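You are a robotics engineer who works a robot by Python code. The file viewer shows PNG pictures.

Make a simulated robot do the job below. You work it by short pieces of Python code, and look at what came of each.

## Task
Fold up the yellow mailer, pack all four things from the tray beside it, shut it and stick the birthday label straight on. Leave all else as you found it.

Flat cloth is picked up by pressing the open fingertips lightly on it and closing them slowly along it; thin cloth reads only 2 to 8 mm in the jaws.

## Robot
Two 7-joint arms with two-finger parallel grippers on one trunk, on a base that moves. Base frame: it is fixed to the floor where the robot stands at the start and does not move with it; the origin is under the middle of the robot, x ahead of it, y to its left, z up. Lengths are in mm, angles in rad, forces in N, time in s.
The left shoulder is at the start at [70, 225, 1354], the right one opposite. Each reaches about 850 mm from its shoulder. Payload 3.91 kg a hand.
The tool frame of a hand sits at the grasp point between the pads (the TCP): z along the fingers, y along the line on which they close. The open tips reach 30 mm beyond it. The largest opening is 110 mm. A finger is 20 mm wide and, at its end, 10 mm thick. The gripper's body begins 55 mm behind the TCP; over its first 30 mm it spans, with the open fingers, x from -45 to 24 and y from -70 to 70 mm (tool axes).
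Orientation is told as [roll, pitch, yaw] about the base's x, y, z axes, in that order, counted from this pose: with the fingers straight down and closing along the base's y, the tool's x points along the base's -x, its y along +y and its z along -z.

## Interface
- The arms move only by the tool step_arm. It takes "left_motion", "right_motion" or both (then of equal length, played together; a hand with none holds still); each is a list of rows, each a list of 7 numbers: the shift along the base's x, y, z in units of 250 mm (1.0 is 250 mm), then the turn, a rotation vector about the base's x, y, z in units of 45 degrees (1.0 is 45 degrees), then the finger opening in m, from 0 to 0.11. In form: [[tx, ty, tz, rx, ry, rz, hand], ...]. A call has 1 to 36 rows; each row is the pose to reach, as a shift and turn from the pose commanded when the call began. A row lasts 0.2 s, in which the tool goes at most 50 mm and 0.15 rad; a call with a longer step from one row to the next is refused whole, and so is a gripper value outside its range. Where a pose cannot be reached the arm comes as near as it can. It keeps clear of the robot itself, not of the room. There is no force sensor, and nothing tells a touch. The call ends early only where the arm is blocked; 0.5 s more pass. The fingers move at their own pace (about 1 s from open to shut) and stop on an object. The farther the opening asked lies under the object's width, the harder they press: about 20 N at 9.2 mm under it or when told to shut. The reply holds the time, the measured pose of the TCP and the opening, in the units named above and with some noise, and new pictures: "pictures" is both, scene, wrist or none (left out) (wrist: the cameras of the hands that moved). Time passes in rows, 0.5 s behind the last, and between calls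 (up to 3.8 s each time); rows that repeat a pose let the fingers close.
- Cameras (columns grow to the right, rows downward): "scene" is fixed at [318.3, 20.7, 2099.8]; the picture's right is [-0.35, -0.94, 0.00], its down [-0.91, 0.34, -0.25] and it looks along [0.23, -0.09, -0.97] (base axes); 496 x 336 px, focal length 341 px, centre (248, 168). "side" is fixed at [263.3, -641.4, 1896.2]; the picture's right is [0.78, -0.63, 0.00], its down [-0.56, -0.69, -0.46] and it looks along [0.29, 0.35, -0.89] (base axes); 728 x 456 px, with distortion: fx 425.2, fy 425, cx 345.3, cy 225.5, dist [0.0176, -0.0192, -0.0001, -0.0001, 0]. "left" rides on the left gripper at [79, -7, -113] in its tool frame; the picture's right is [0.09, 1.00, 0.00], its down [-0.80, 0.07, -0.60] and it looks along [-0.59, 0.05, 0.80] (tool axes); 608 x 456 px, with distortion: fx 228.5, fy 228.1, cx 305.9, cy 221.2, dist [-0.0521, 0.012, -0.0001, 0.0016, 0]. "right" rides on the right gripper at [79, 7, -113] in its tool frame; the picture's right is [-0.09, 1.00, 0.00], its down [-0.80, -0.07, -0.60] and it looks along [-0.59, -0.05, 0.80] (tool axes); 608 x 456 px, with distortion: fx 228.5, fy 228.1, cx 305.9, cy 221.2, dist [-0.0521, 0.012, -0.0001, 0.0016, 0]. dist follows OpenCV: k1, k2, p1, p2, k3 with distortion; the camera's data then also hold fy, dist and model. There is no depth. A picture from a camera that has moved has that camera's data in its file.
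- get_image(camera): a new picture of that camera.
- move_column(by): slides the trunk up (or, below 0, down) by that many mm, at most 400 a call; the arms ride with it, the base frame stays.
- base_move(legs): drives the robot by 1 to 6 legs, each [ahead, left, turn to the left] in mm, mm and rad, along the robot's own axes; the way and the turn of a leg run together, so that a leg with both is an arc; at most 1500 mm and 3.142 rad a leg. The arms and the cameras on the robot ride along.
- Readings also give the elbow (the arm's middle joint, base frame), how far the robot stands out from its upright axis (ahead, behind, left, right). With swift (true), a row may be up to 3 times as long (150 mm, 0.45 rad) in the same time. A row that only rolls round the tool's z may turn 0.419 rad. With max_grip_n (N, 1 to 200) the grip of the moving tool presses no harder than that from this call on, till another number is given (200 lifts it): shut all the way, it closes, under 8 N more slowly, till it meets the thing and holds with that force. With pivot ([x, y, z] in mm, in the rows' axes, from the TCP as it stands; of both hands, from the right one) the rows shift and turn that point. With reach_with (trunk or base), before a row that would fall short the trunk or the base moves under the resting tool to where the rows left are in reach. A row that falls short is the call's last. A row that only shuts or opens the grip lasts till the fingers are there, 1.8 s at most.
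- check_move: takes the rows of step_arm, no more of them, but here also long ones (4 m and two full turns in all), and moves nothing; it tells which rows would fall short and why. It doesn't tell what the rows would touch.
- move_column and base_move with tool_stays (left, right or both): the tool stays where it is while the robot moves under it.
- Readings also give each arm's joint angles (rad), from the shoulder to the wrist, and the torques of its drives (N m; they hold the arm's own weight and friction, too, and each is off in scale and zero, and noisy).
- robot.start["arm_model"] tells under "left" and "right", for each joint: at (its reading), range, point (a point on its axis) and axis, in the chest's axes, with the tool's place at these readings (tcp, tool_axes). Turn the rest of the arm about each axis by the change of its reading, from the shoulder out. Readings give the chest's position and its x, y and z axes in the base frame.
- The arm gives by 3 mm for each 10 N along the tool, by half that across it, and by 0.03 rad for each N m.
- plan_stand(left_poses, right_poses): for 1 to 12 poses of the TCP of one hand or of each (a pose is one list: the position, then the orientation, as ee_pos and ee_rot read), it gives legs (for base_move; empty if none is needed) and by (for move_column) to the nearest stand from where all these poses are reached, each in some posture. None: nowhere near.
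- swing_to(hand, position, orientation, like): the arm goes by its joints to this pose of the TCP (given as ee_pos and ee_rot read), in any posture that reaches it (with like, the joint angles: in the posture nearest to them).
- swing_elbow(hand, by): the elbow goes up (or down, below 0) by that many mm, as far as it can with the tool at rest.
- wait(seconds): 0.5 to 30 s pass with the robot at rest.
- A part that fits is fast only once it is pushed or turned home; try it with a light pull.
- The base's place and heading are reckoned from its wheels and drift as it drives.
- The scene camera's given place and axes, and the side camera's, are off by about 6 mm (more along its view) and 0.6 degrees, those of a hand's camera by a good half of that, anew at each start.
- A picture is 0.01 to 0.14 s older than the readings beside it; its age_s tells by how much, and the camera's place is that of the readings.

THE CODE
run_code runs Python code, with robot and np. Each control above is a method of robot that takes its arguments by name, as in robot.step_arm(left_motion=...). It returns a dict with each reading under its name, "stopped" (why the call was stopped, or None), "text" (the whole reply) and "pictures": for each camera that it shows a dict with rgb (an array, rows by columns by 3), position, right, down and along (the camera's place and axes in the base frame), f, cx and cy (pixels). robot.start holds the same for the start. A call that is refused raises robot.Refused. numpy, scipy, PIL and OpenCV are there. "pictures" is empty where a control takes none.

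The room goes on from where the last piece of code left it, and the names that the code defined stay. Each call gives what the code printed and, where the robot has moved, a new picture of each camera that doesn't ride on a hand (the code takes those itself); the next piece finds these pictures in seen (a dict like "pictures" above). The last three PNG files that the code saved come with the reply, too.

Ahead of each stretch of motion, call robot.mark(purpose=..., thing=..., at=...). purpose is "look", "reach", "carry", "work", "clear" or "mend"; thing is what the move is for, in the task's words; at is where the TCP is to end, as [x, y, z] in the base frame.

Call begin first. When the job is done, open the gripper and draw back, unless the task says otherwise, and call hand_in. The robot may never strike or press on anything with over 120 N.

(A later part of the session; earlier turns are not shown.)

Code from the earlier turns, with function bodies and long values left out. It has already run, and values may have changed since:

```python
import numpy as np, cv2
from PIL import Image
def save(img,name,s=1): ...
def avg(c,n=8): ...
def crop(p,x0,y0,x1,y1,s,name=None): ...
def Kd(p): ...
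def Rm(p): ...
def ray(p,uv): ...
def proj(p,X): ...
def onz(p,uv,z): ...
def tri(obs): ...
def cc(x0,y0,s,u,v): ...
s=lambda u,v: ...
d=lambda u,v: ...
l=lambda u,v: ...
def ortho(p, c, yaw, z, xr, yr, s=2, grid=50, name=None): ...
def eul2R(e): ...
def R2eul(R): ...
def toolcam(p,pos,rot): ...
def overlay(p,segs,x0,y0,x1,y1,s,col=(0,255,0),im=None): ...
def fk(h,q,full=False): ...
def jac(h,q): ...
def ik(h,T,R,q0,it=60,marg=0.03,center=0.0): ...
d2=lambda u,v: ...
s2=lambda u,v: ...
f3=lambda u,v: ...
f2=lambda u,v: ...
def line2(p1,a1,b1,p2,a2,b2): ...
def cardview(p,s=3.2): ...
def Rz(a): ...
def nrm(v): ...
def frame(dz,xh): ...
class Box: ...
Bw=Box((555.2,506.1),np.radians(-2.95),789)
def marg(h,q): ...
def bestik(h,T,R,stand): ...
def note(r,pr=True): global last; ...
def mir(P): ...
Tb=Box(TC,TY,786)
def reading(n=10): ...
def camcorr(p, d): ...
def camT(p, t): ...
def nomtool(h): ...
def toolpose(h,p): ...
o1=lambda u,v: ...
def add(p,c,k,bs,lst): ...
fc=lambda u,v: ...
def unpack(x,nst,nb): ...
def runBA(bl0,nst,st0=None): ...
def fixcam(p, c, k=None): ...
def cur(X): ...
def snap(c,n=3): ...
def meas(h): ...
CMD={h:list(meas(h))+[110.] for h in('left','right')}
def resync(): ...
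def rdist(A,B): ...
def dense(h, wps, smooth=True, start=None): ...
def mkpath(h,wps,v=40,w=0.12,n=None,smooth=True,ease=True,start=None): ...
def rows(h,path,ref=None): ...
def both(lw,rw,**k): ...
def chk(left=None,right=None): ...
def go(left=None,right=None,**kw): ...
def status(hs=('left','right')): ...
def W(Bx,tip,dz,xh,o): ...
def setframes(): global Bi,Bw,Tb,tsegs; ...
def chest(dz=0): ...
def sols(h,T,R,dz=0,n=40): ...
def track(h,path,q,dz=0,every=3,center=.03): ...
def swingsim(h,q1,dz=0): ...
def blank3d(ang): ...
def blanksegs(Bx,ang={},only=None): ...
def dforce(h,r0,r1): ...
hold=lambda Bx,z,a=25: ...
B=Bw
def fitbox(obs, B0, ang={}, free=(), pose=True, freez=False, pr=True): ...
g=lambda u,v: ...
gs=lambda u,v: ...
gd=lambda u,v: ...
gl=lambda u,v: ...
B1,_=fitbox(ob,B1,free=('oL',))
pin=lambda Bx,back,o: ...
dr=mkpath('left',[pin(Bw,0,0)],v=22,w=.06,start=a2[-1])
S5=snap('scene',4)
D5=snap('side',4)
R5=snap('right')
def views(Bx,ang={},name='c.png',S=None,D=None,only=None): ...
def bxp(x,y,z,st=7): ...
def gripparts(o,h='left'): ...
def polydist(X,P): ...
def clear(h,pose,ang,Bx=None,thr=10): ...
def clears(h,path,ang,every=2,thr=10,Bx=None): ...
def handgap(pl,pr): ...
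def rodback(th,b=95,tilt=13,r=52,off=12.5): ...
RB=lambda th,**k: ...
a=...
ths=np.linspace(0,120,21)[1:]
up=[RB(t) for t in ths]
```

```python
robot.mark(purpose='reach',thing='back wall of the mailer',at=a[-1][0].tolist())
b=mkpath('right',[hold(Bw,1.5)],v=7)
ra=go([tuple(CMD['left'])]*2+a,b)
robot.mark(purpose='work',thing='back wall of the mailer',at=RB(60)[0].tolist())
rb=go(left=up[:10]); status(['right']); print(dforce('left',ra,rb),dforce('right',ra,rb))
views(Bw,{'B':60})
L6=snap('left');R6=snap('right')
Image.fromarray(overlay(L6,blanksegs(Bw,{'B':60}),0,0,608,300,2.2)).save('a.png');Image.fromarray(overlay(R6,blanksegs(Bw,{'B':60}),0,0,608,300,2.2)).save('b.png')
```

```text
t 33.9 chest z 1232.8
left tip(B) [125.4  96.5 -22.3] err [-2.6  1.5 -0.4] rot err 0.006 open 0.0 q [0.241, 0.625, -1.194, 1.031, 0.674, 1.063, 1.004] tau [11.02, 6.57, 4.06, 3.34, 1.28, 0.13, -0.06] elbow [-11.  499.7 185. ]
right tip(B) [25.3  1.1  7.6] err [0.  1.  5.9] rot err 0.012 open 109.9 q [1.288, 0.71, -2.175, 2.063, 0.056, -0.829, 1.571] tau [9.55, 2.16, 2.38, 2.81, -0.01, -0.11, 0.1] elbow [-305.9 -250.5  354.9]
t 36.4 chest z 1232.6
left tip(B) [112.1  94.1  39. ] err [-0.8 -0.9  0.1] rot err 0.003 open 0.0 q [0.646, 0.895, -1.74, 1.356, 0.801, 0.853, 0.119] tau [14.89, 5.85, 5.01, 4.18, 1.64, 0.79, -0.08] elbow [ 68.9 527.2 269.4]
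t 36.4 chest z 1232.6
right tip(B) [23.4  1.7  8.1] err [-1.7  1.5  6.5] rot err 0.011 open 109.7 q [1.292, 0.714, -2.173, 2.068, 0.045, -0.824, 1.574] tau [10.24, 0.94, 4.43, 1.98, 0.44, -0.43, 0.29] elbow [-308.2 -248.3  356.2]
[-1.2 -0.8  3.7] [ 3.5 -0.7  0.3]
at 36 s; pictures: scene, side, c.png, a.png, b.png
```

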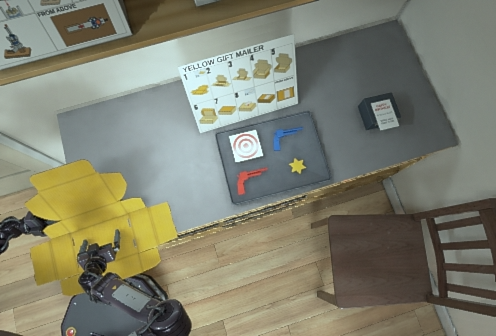

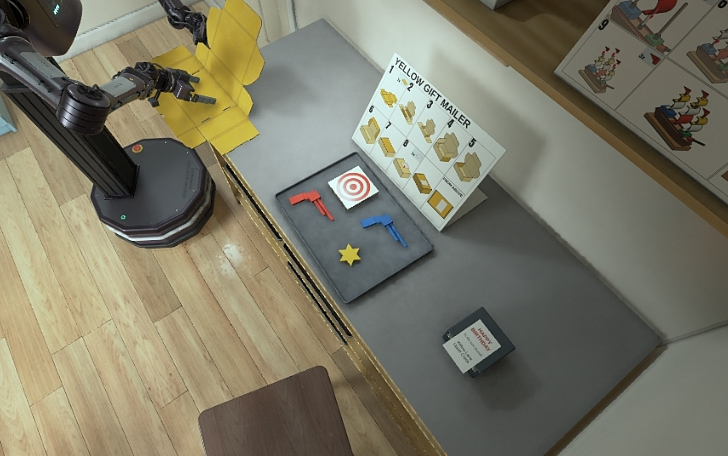

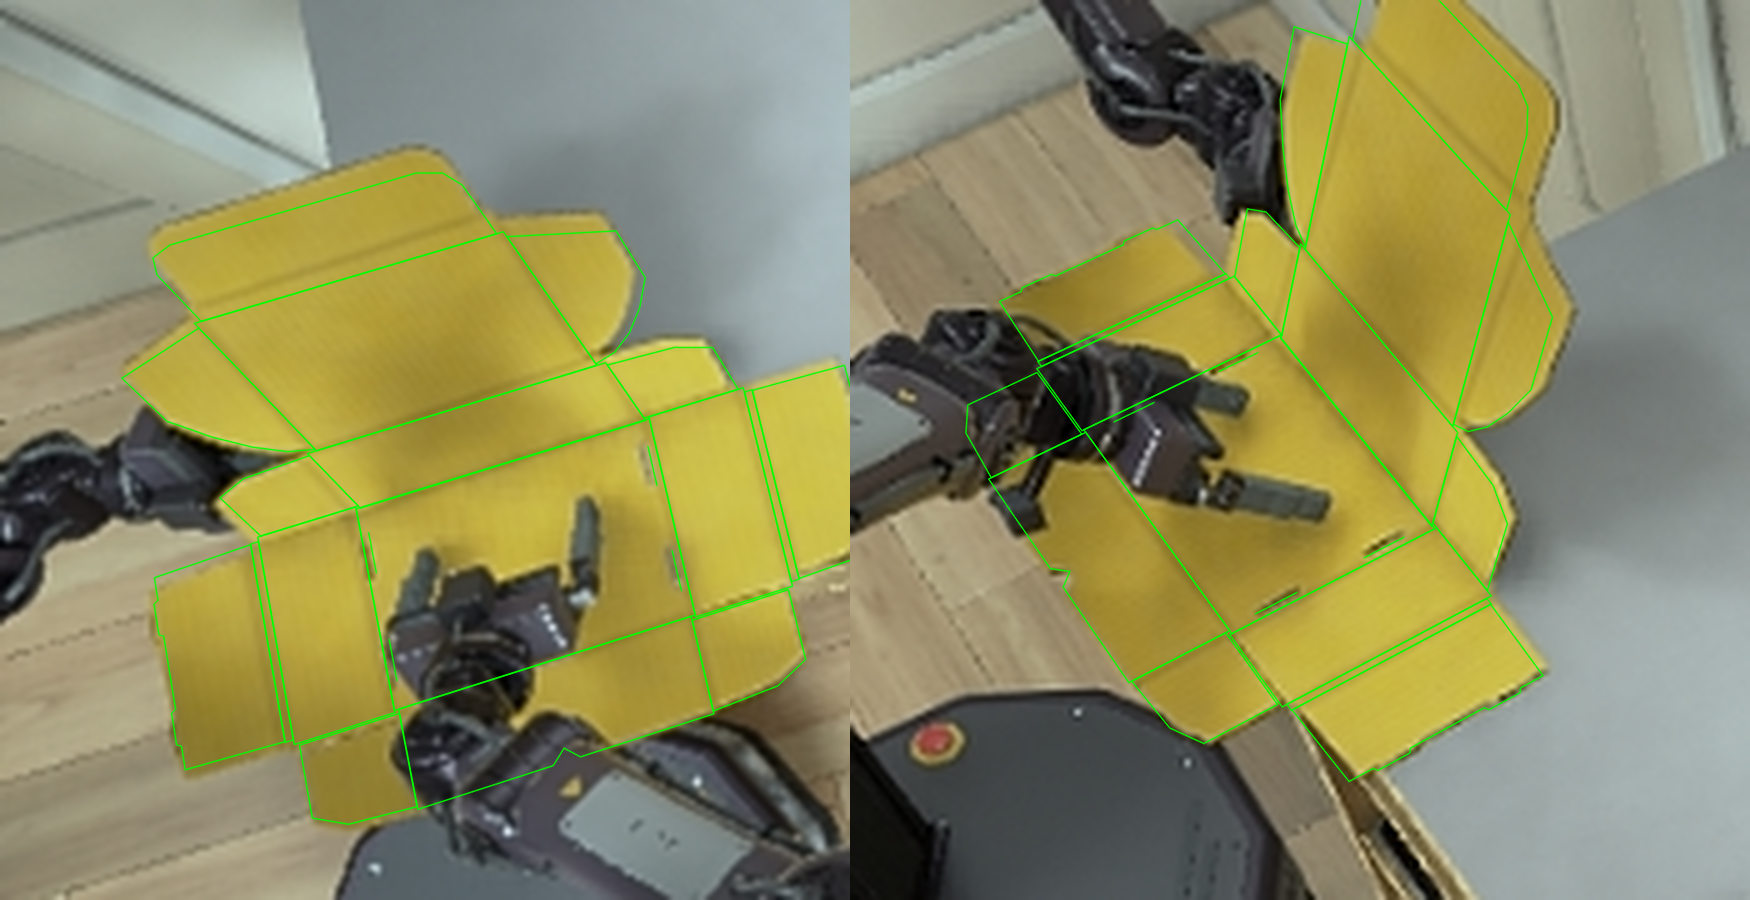

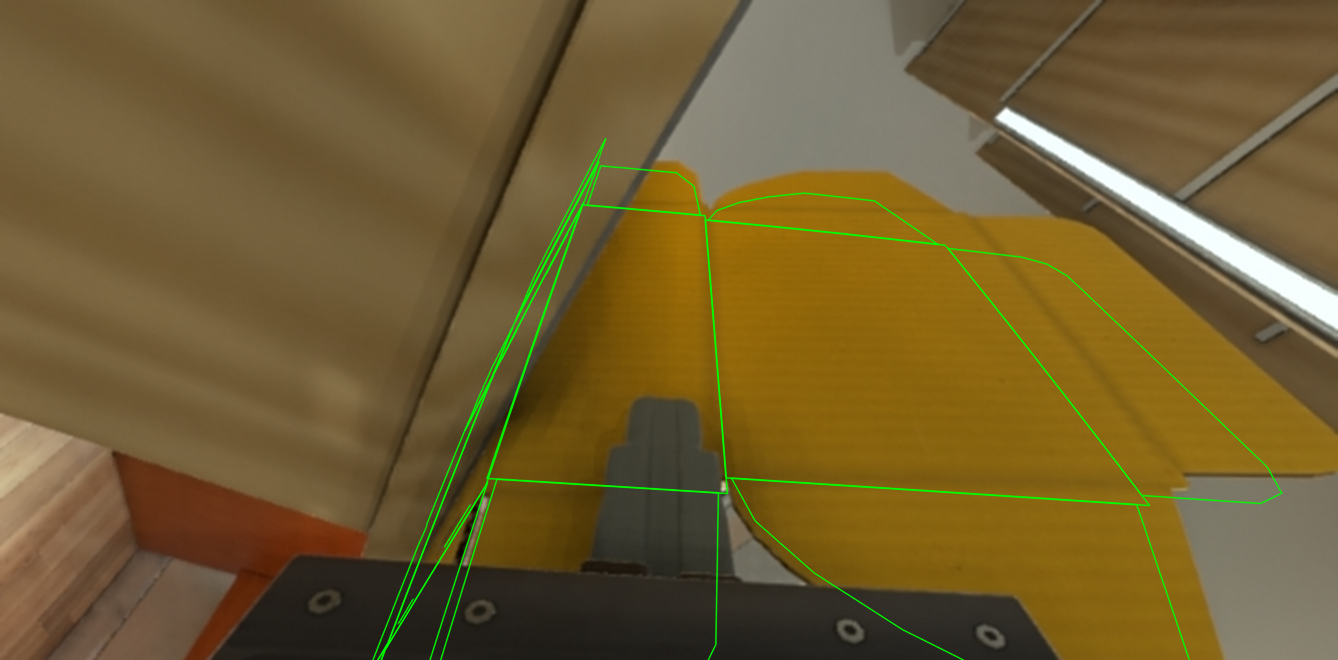

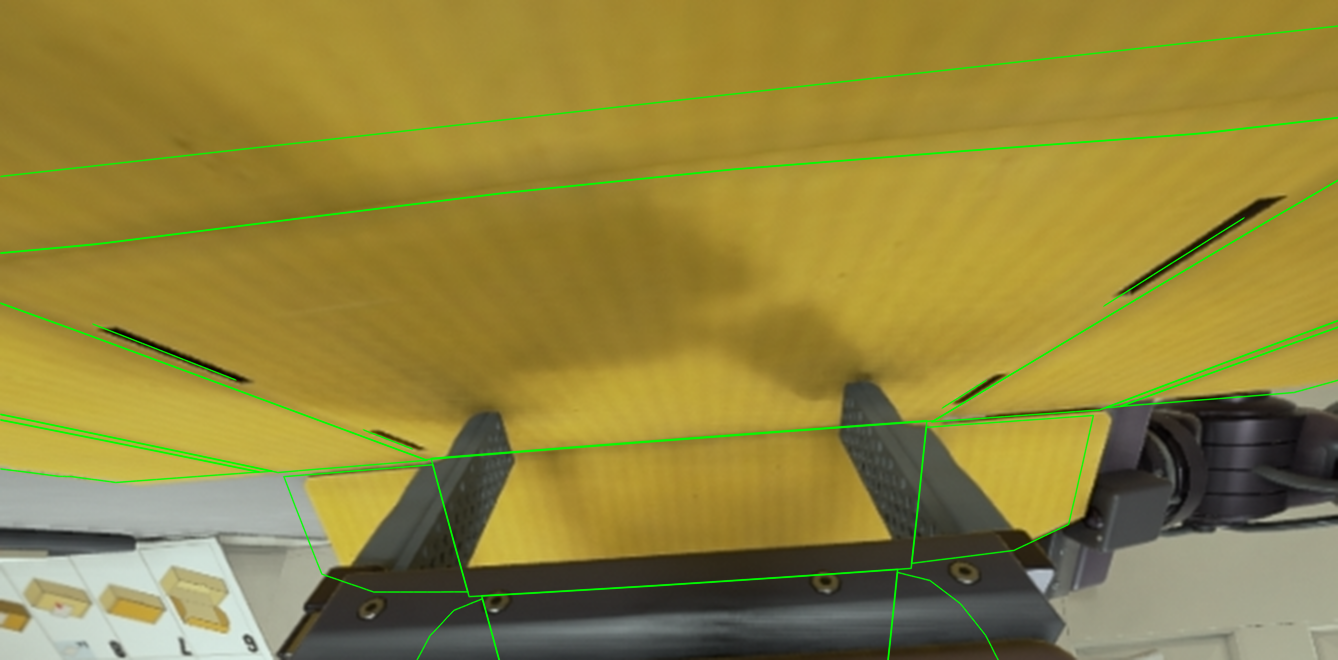

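```python
ths2=np.linspace(60,118,11)[1:]
rc=go([RB(60)]+[RB(t,r=55) for t in ths2],mkpath('right',[hold(Bw,-5)],v=4,ease=False)); print(dforce('left',ra,rc),dforce('right',ra,rc))
views(Bw,{'B':116})
L6=snap('left');R6=snap('right')
Image.fromarray(overlay(L6,blanksegs(Bw,{'B':116}),0,0,608,300,2.2)).save('a.png');Image.fromarray(overlay(R6,blanksegs(Bw,{'B':116}),0,0,608,300,2.2)).save('b.png')
```

```text
t 39.0 chest z 1233.9
left tip(B) [59.1 95.4 57.7] err [-2.3  0.5  3.1] rot err 0.010 open 0.0 q [1.033, 1.054, -2.164, 1.763, 0.642, 0.524, -1.049] tau [11.63, 4.04, 3.65, 3.16, 0.69, 0.4, -0.07] elbow [ 95.8 544.7 337.7]
right tip(B) [28.2  1.2  8.2] err [ 2.6  1.2 12.7] rot err 0.027 open 109.9 q [1.281, 0.703, -2.185, 2.053, 0.099, -0.827, 1.546] tau [3.28, 1.77, -2.91, 1.01, -2.38, -0.05, 0.23] elbow [-306.4 -253.4  352.9]
[-2.2 -3.4 -2. ] [ -0.7   1.2 -14.9]
at 39 s; pictures: scene, side, c.png, a.png, b.png
```

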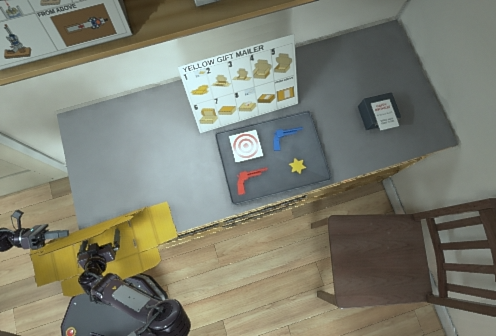

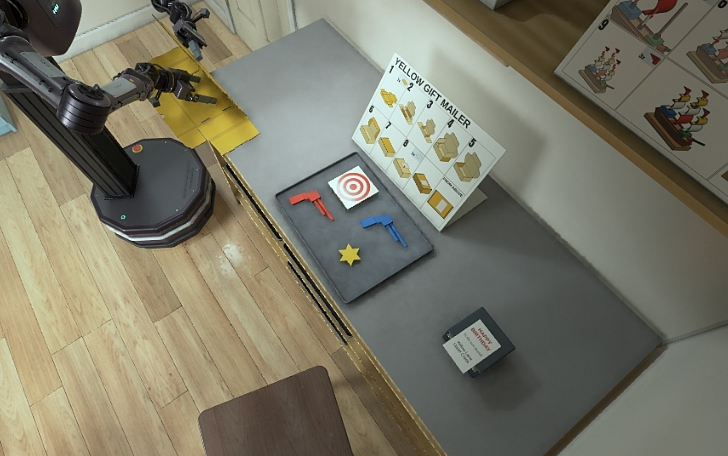

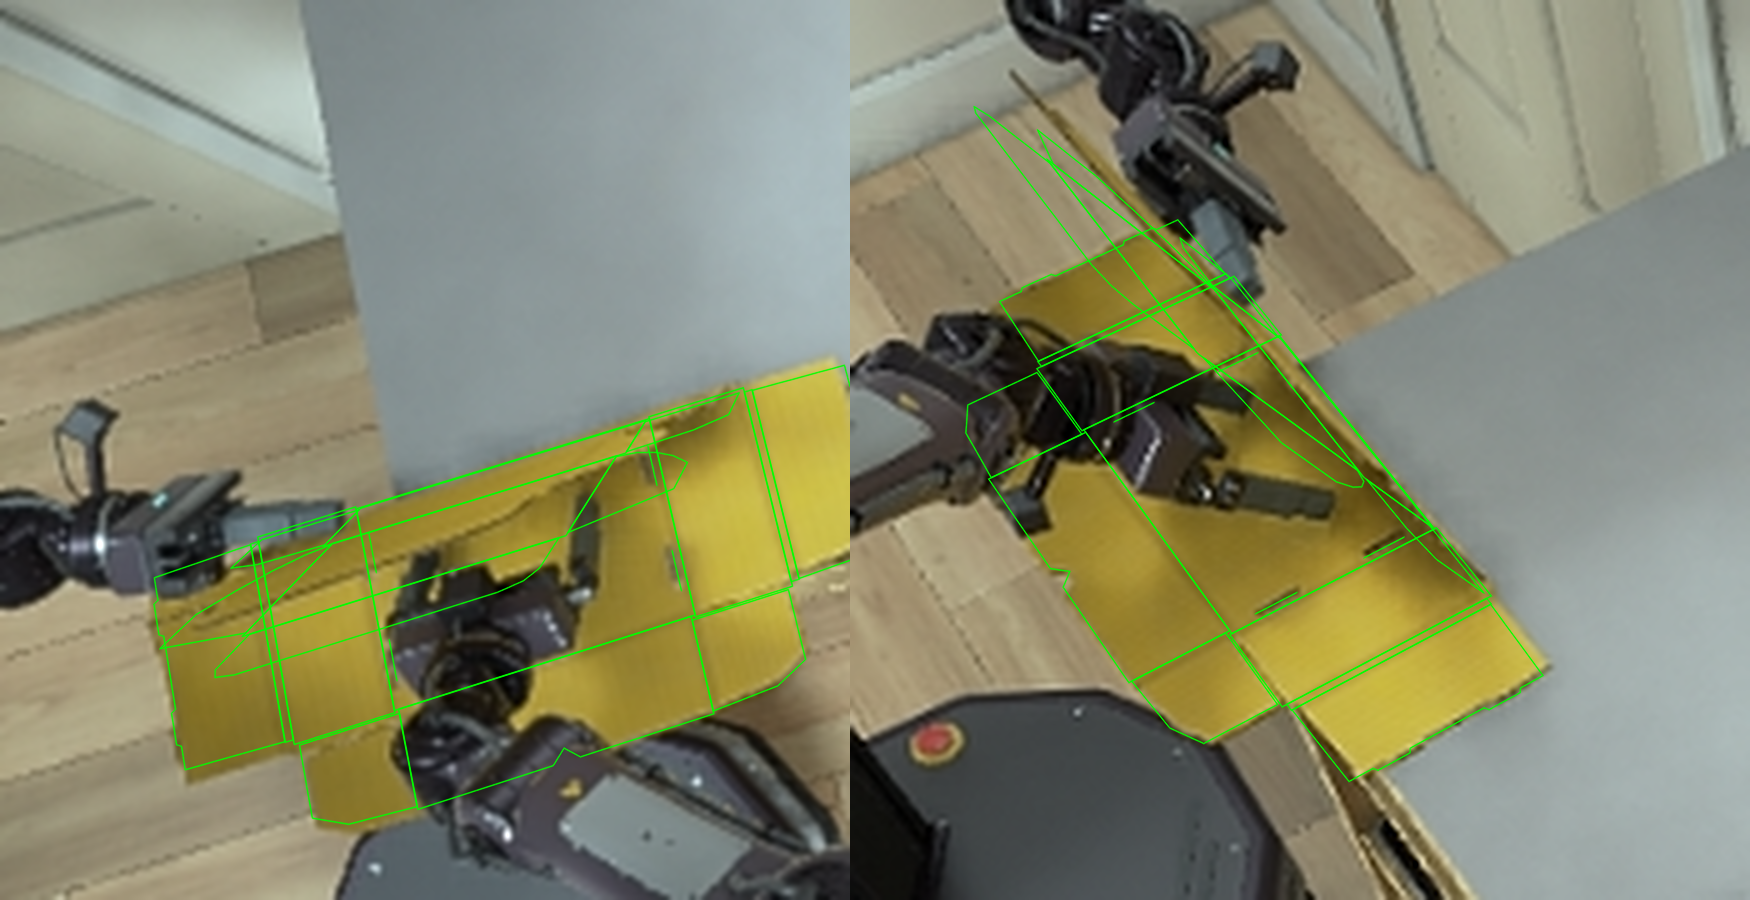

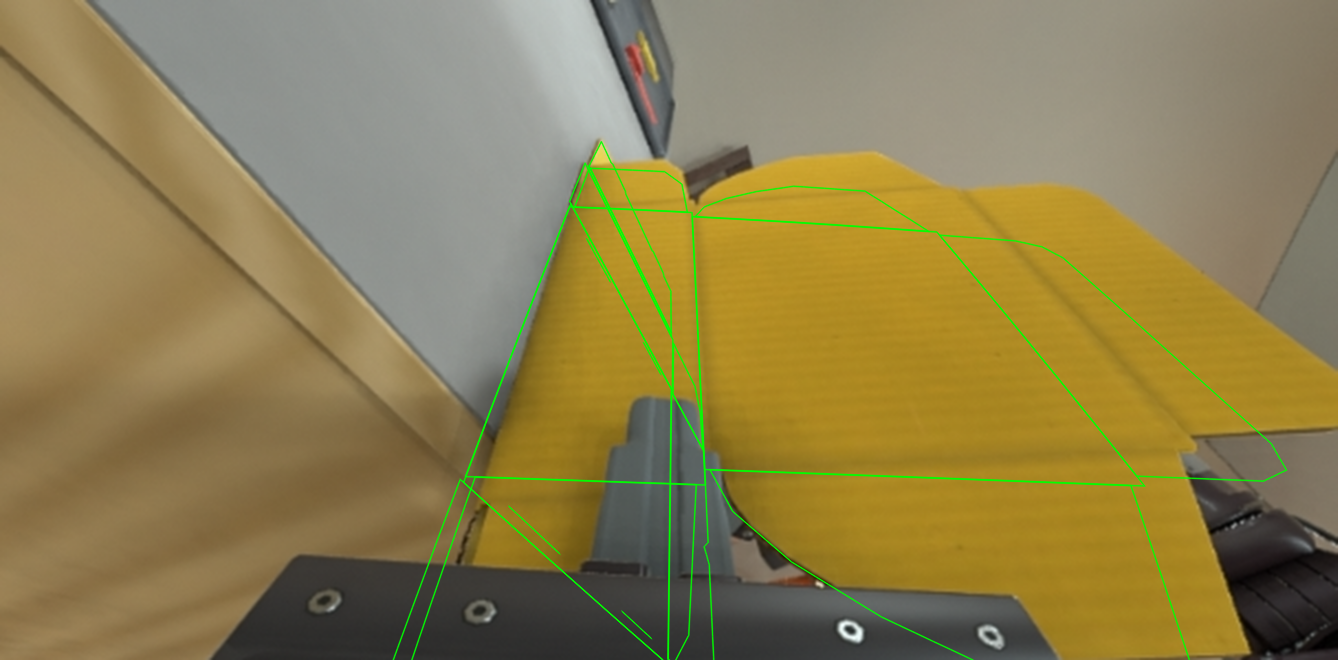

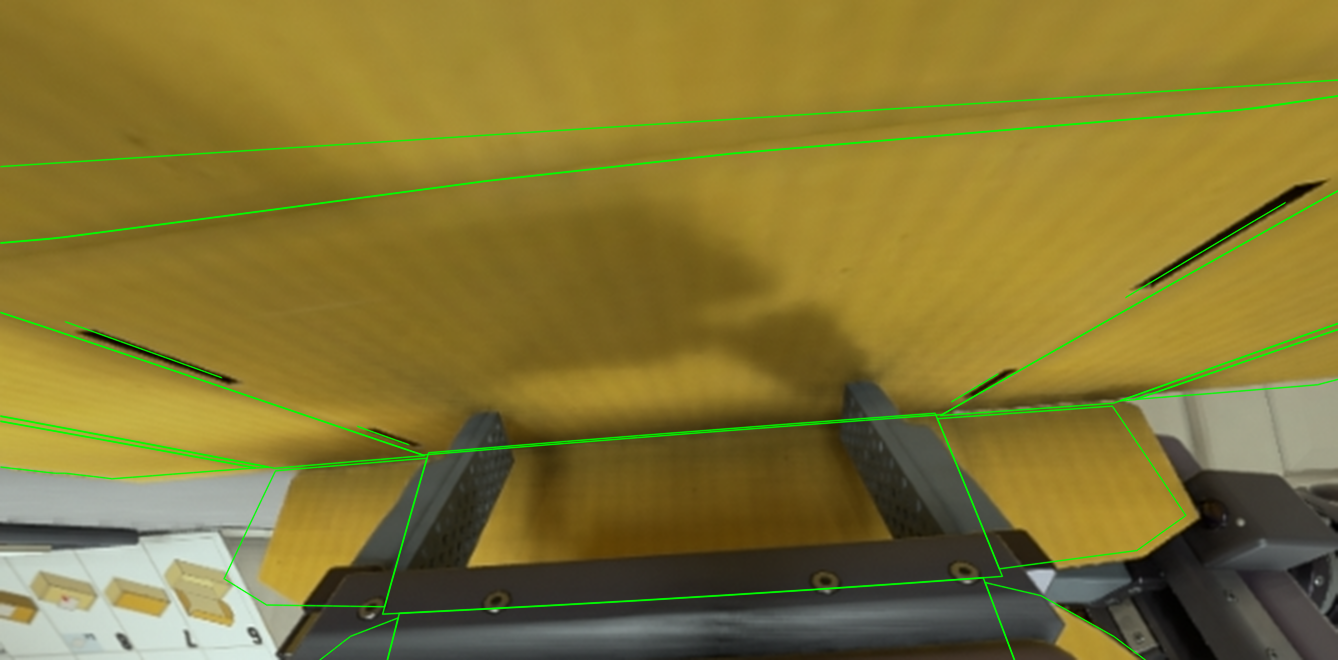

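```python
robot.mark(purpose='clear',thing='back wall of the mailer',at=RB(72,r=55)[0].tolist())
rd=go([RB(t,r=55) for t in np.linspace(118,72,8)[1:]])
S7,D7=views(Bw,{'B':90})
L6=snap('left');R6=snap('right')
Image.fromarray(overlay(L6,blanksegs(Bw,{'B':90}),0,0,608,300,2.2)).save('a.png');Image.fromarray(overlay(R6,blanksegs(Bw,{'B':90}),0,0,608,300,2.2)).save('b.png')
```

```text
t 40.9 chest z 1233.9
left tip(B) [103.9  95.7  49.3] err [-0.9  0.6  0.7] rot err 0.004 open 0.0 q [0.737, 0.951, -1.822, 1.447, 0.744, 0.808, -0.12] tau [15.0, 6.92, 4.86, 3.07, 1.51, 0.32, -0.08] elbow [ 77.3 533.8 287.8]
at 41 s; pictures: scene, side, c.png, a.png, b.png
```

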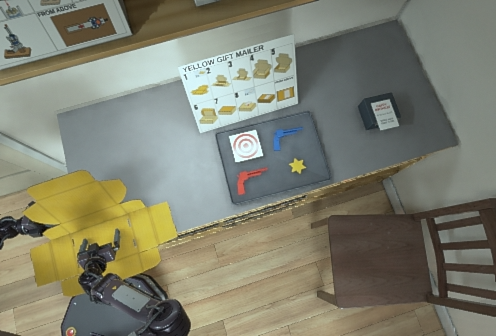

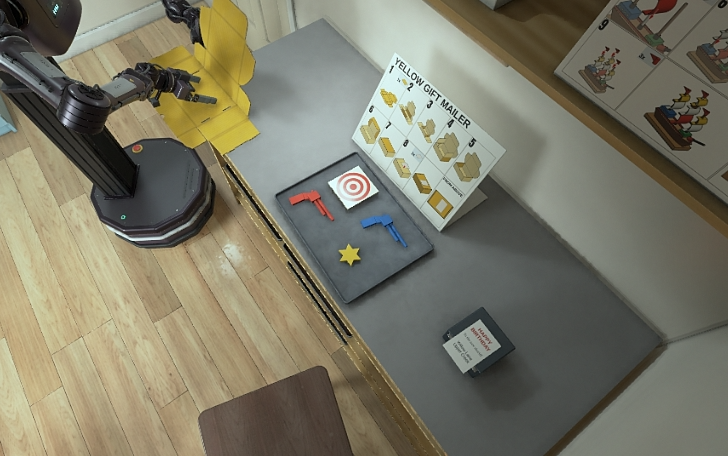

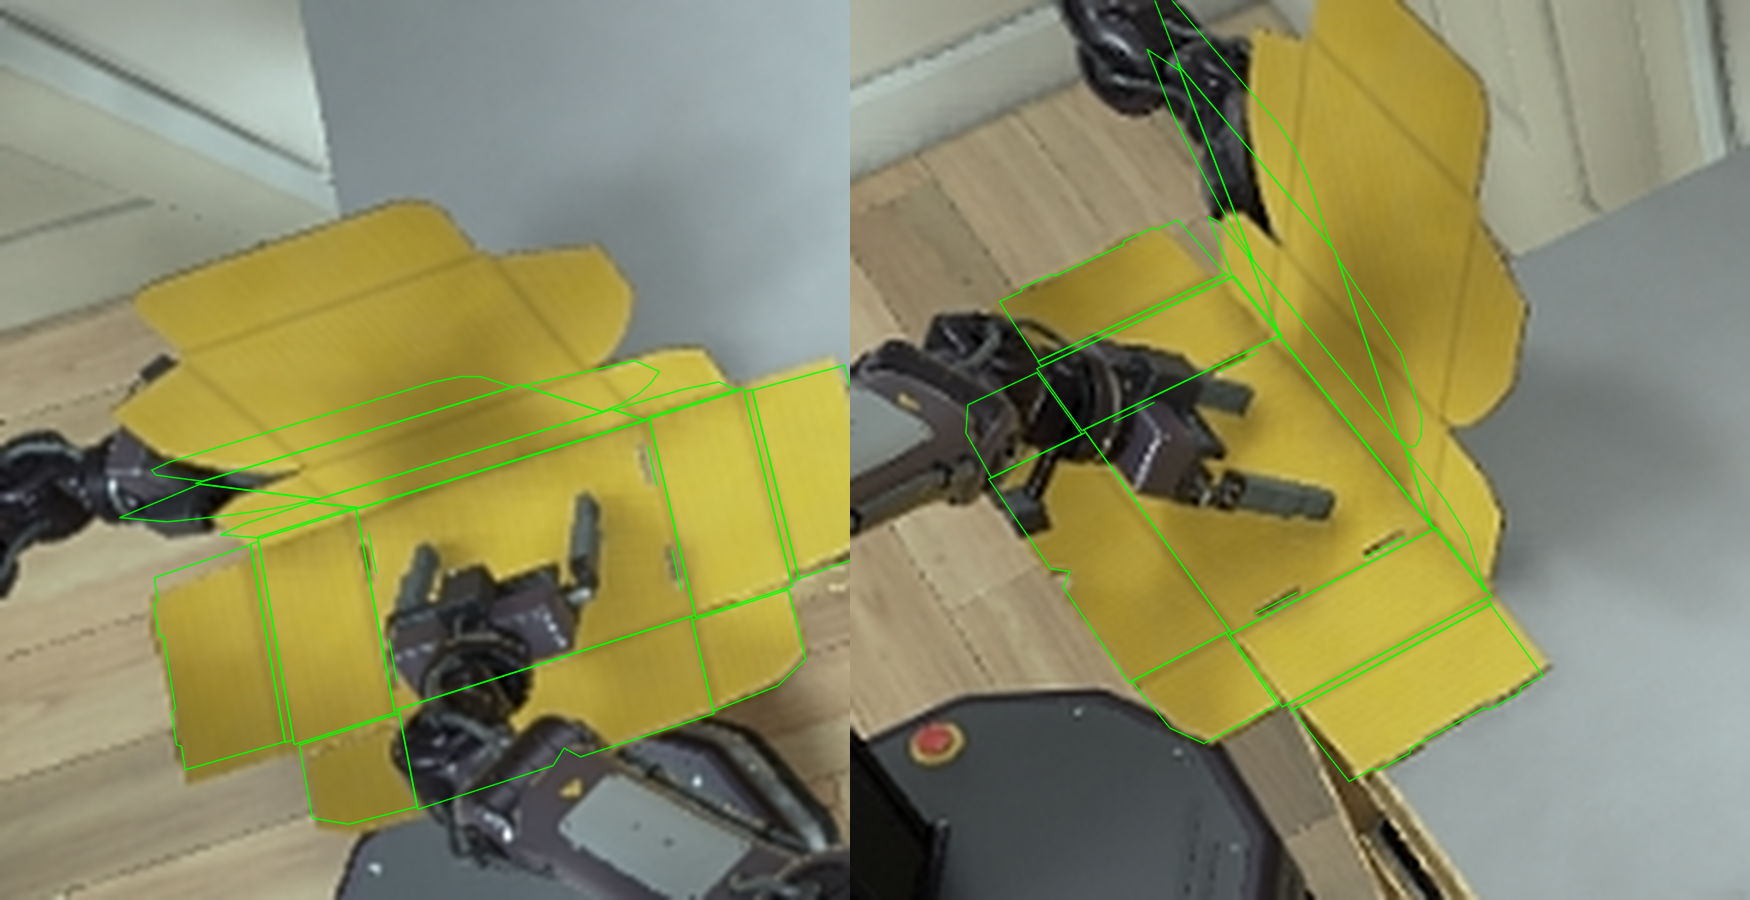

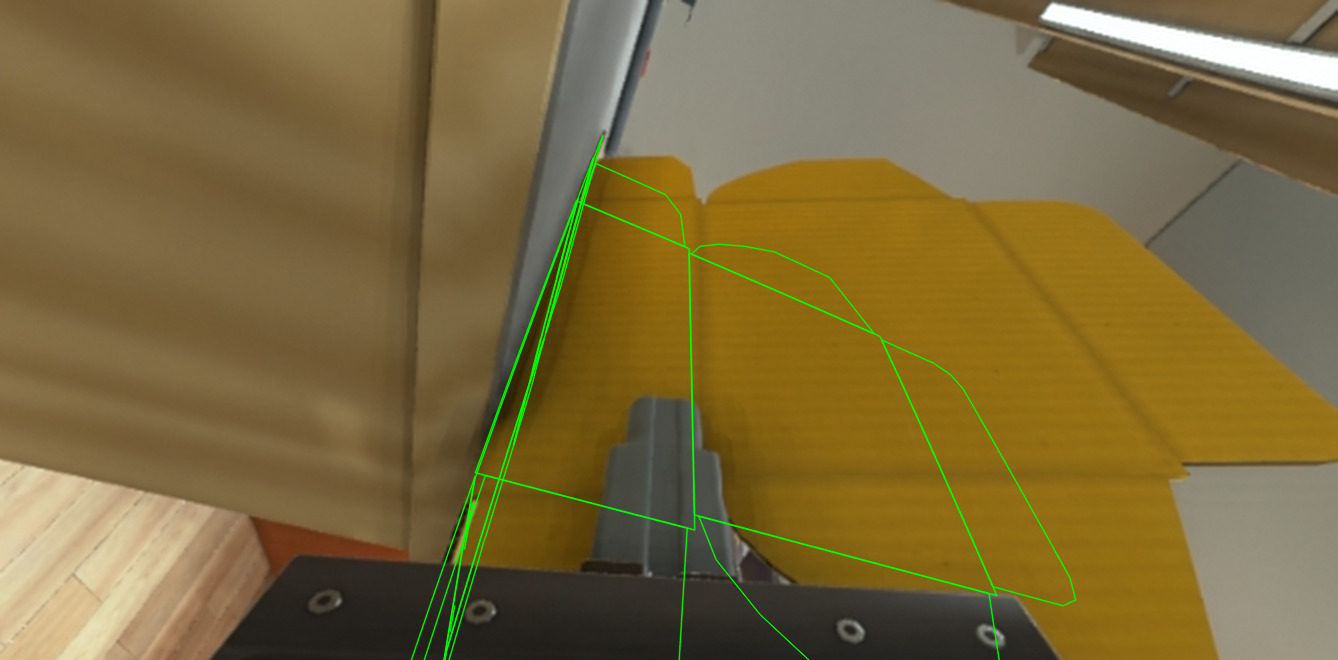

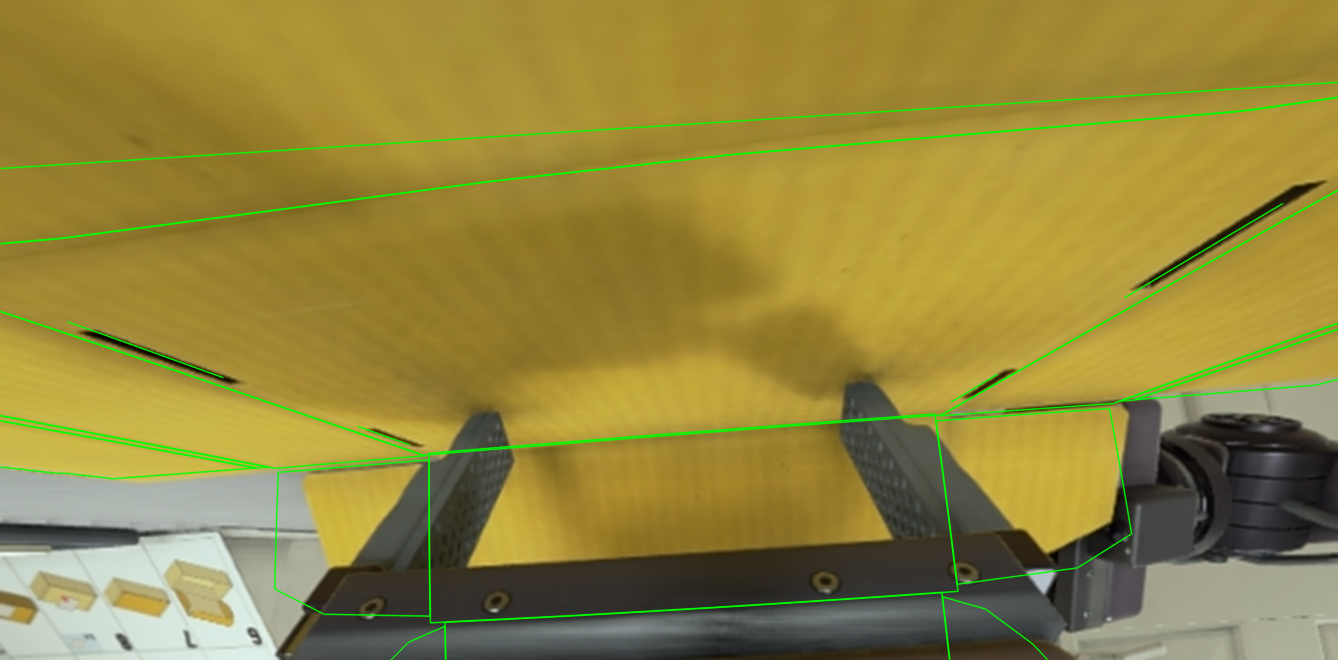

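```python
re_=go([RB(t,r=55) for t in np.linspace(72,42,6)[1:]])
S8,D8=views(Bw,{'B':40})
L6=snap('left')
Image.fromarray(overlay(L6,blanksegs(Bw,{'B':40}),0,0,608,300,2.2)).save('a.png')
```

```text
t 43.0 chest z 1233.9
left tip(B) [124.7  93.1  29. ] err [-0.4 -1.9  1.4] rot err 0.007 open 0.0 q [0.492, 0.82, -1.522, 1.234, 0.763, 0.953, 0.419] tau [14.41, 7.16, 4.58, 2.66, 1.35, 0.04, -0.06] elbow [ 46.1 520.3 239.2]
at 43 s; pictures: scene, side, c.png, a.png
```

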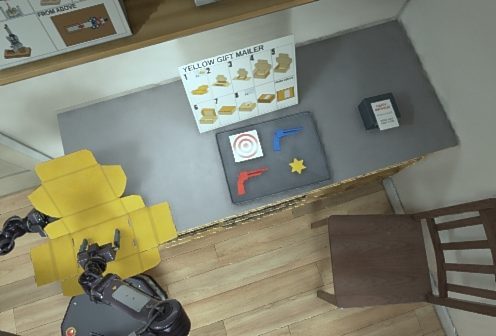

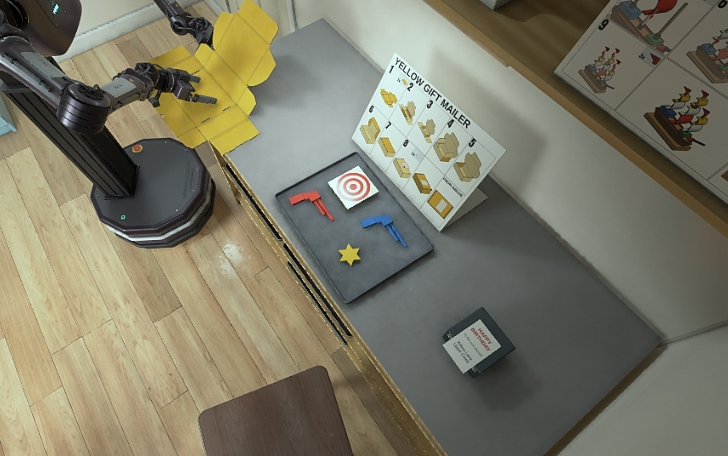

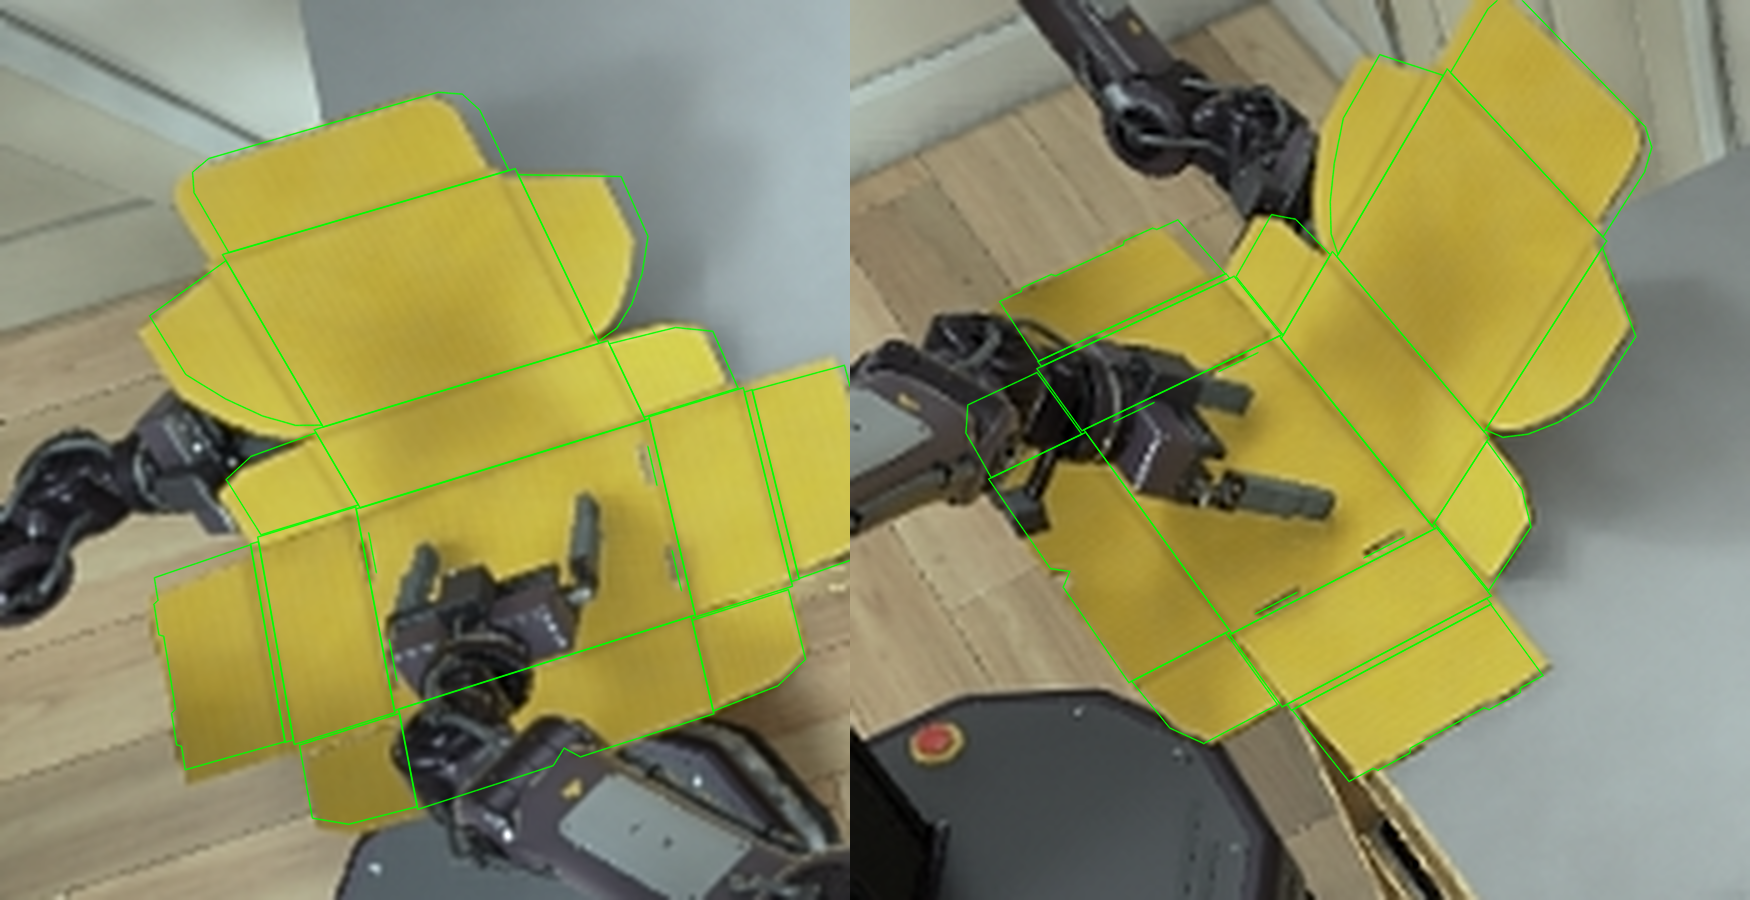

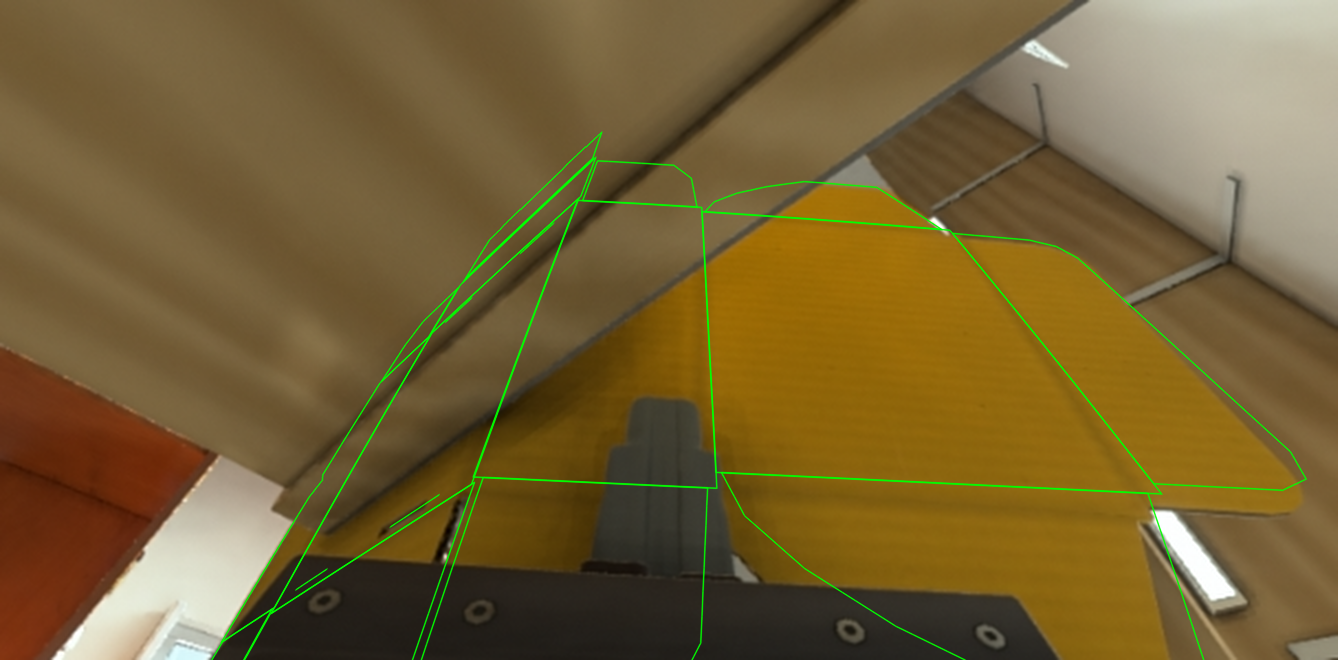

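```python
vs=lambda u,v:cc(0,130,5,u,v); vd=lambda u,v:cc(120,0,5,u-850,v)
ob=[(S8,'iL',(-71,263.3),vs(187,783)),(S8,'iL',(71,263.3),vs(152,592)),(S8,'iR',(71,-263.3),vs(833,357)),(D8,'iR',(71,-263.3),vd(1550,666)),(D8,'iR',(-71,-263.3),vd(1358,778)),(D8,'iL',(71,263.3),vd(1163,226)),
(S8,'wL',(270,167),vs(138,334)),(S8,'wR',(270,-167),vs(607,177)),(D8,'wL',(270,167),vd(1362,58)),(D8,'wR',(270,-167),vd(1631,318)),(S8,'B',(150,-105),vs(601,339)),(S8,'B',(150,105),vs(312,436)),(D8,'B',(150,-105),vd(1486,429)),(D8,'B',(150,105),vd(1326,254)),(S8,'lid',(298,-100),vs(491,170)),(S8,'lid',(298,100),vs(215,262)),(D8,'lid',(298,-100),vd(1598,224)),(D8,'lid',(298,100),vd(1443,67))]
B2,an=fitbox(ob,Bw,{'B':40},free=('B','lid'))
ob=[(S7,'wL',(270,167),vs(115,411)),(S7,'wR',(270,-167),vs(599,245)),(D7,'wL',(270,167),vd(1253,32)),(D7,'wR',(270,-167),vd(1527,305)),(S7,'B',(150,-105),vs(600,364)),(S7,'B',(150,105),vs(302,468)),(D7,'B',(150,-105),vd(1447,425)),(D7,'B',(150,105),vd(1281,246)),(S7,'lid',(298,-100),vs(476,249)),(S7,'lid',(298,100),vs(183,353)),(D7,'lid',(298,-100),vd(1481,205)),(D7,'lid',(298,100),vd(1310,40))]
fitbox(ob,B2,{'B':65},free=('B','lid'),pose=False)
T,R=meas('left'); print(B2.l(T+30*R[:,2]),clear('left',(T,R,0),an,B2))
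Image.fromarray(overlay(L6,blanksegs(B2,an),0,0,608,300,2.2)).save('a.png')
```

```text
c [534.2 485.7 802.8] yaw -1.13 in Tb [ 46.2 -80.7   2.5] 1.99 {'B': 38.5, 'lid': 2.2} res [0.4 0.3 0.7 0.2 0.3 0.6 0.9 0.5 1.2 1.5 1.5 0.2 0.4 0.2 1.2 0.5 0.9 1.7]
c [534.2 485.7 802.8] yaw -1.13 in Tb [ 46.2 -80.7   2.5] 1.99 {'B': 64.7, 'lid': -0.1} res [1.1 1.2 1.7 0.5 1.5 0.8 0.6 0.7 2.3 0.3 0.5 1.3]
[129.6  87.4  29. ] {'fin+:B': 1, 'fin+:lid': 4, 'fin+:eBL': 5, 'fin+:wL': 6, 'fin-:B': 1, 'fin-:eBL': 6}
at 43 s; pictures: a.png
```

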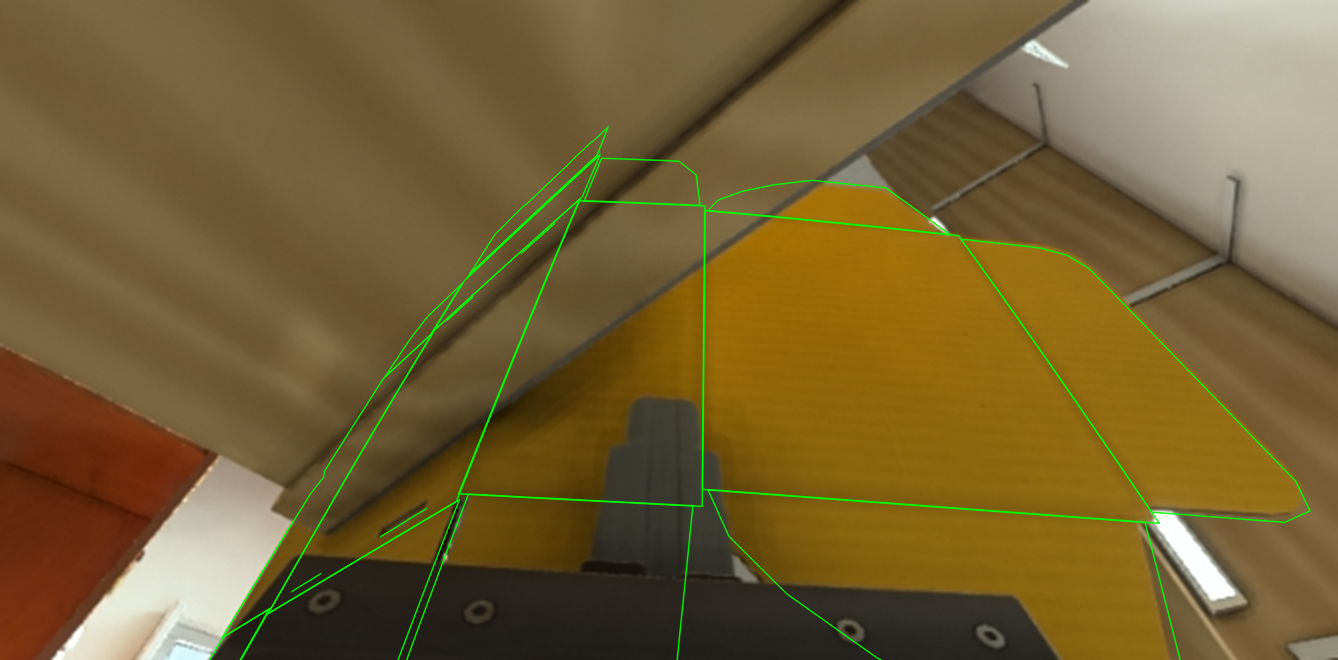

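```python
B=B2
def holdt(Bx,z,a,tilt,b=0,o=110):
    t=np.radians(tilt); return W(Bx,(a,b,z),(np.sin(t),0,-np.cos(t)),(-1,0,0),o)
RB=lambda th,**k:W(B,*rodback(th,**{**dict(r=57,b=92,tilt=float(np.interp(th,[100,150,175],[13,32,42])),off=12.5),**k}),0)
hp=mkpath('right',[holdt(B,20,18,48),holdt(B,22,-15,70),holdt(B,13,-15,70)],v=15,w=.09)+[holdt(B,z,-15,70) for z in(8,3,-1)]
clears('right',hp[:-2],{'B':40},every=1,thr=8)
for th in(145,150,153): print(th,clear('right',holdt(B,9.4,-15,71.5),{'B':th},thr=12))
ths=np.linspace(42,151,19)[1:]; up=[RB(t) for t in ths]
clears('left',up,lambda i:{'B':ths[i]},every=3); print(min(handgap(p,holdt(B,9,-15,70)) for p in up))
chk(right=hp); chk(left=[tuple(CMD['left'])]*len(hp)+up,right=hp+[hp[-1]]*len(up))
```

```text
right 0 [24.2 -1.3  6.2] {'fin+:base': 1, 'fin+:TABLE': 2, 'fin-:base': 1, 'fin-:TABLE': 2}
right 7 [-15.   0.  13.] {'fin+:base': 4, 'fin+:TABLE': 6, 'fin-:base': 4, 'fin-:TABLE': 6}
right 8 [-15.   0.   8.] {'fin+:base': 0, 'fin+:TABLE': 1, 'fin-:base': 0, 'fin-:TABLE': 1}
145 {'fin+:base': 0, 'fin+:TABLE': 2, 'fin-:base': 0, 'fin-:TABLE': 2}
150 {'fin+:base': 0, 'fin+:TABLE': 2, 'fin-:base': 0, 'fin-:TABLE': 2, 'body:lid': 0, 'body:tuck': 4}
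153 {'fin+:base': 0, 'fin+:TABLE': 2, 'fin-:base': 0, 'fin-:TABLE': 2, 'body:lid': 2, 'body:tuck': 0}
left 0 [123.4  92.   34. ] {'fin+:B': 3, 'fin+:lid': 7, 'fin+:eBL': 6, 'fin+:wL': 9, 'fin-:B': 3, 'fin-:eBL': 6}
left 3 [110.4  92.   47.1] {'fin+:B': 3, 'fin+:lid': 7, 'fin+:eBL': 6, 'fin+:wL': 9, 'fin-:B': 3, 'fin-:eBL': 6}
left 6 [94.  92.  55.5] {'fin+:B': 3, 'fin+:lid': 7, 'fin+:eBL': 7, 'fin+:wL': 9, 'fin-:B': 3, 'fin-:eBL': 7}
left 9 [75.8 92.  58.4] {'fin+:B': 3, 'fin+:lid': 7, 'fin+:eBL': 7, 'fin+:wL': 9, 'fin-:B': 3, 'fin-:eBL': 7}
left 12 [57.6 92.  55.4] {'fin+:B': 4, 'fin+:lid': 7, 'fin+:eBL': 8, 'fin+:wL': 10, 'fin-:B': 4, 'fin-:eBL': 8}
left 15 [41.3 92.  46.9] {'fin+:B': 5, 'fin+:lid': 7, 'fin+:eBL': 10, 'fin-:B': 5, 'fin-:eBL': 10}
left 17 [32.2 92.  38.6] {'fin+:B': 5, 'fin+:lid': 8, 'fin-:B': 5}
48.12184831396513
every row is in reach
every row is in reach
at 43 s; pictures: scene, side
```

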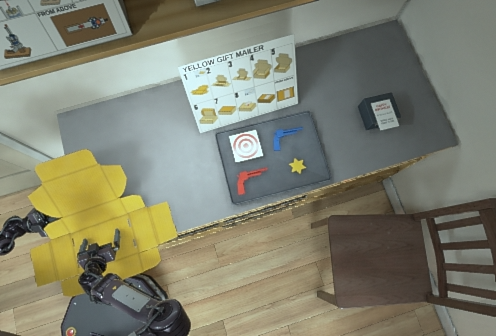

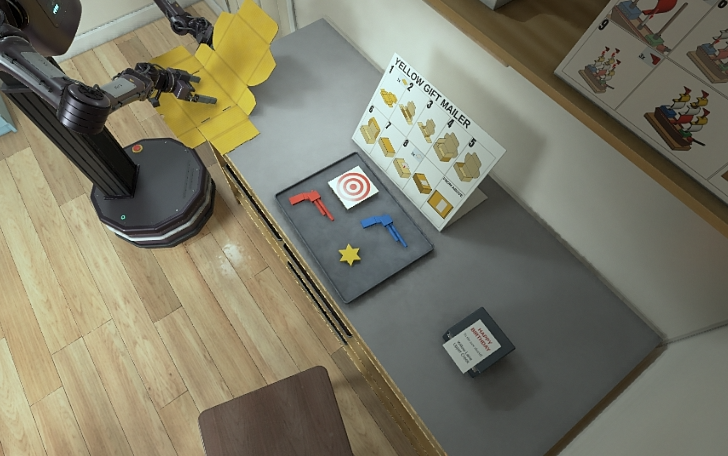

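```python
T,R,o=CMD['right']; h0=[(T+[0,0,12],R,o),(T+[0,0,23],R,o)]
hp=h0+mkpath('right',[holdt(B,22,-15,70),holdt(B,13,-15,70)],v=15,w=.1,start=h0[-1])+[holdt(B,z,-15,70) for z in(8,3,-2)]
robot.mark(purpose='reach',thing='base of the mailer',at=hp[-1][0].tolist())
ra=go(right=hp)
robot.mark(purpose='work',thing='back wall of the mailer',at=up[-1][0].tolist())
rb=go(left=up+[up[-1]]*6); status(['right']); print(dforce('left',ra,rb))
views(B,{'B':150})
L6=snap('left');R6=snap('right')
Image.fromarray(overlay(L6,blanksegs(B,{'B':150}),0,0,608,300,2.2)).save('a.png');Image.fromarray(overlay(R6,blanksegs(B,{'B':150}),0,0,608,300,2.2)).save('b.png')
```

```text
t 45.5 chest z 1234.2
right tip(B) [-15.5  -0.2  11.1] err [-0.8 -0.2 12.2] rot err 0.032 open 109.9 q [0.744, 0.826, -2.126, 1.936, 0.995, -0.326, 0.75] tau [0.33, 4.93, -2.84, 0.98, -2.3, -2.38, 0.16] elbow [-400.9 -215.1  268.2]
t 50.4 chest z 1233.4
left tip(B) [32.  89.8 40.8] err [-0.4 -2.1  2.1] rot err 0.013 open 0.0 q [1.248, 1.141, -2.162, 2.026, 0.113, 0.183, -1.674] tau [7.24, 0.73, 2.1, 3.38, -0.74, 0.21, 0.01] elbow [120.6 552.3 372.6]
t 50.4 chest z 1233.4
right tip(B) [-14.9   0.4  10.1] err [-0.2  0.3 11.1] rot err 0.035 open 109.9 q [0.744, 0.826, -2.126, 1.937, 0.998, -0.323, 0.749] tau [1.28, 5.65, -3.3, 0.97, -2.36, -2.41, 0.18] elbow [-400.2 -213.1  263.6]
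[ -8.8 -12.8 -14.9]
at 50 s; pictures: scene, side, c.png, a.png, b.png
```

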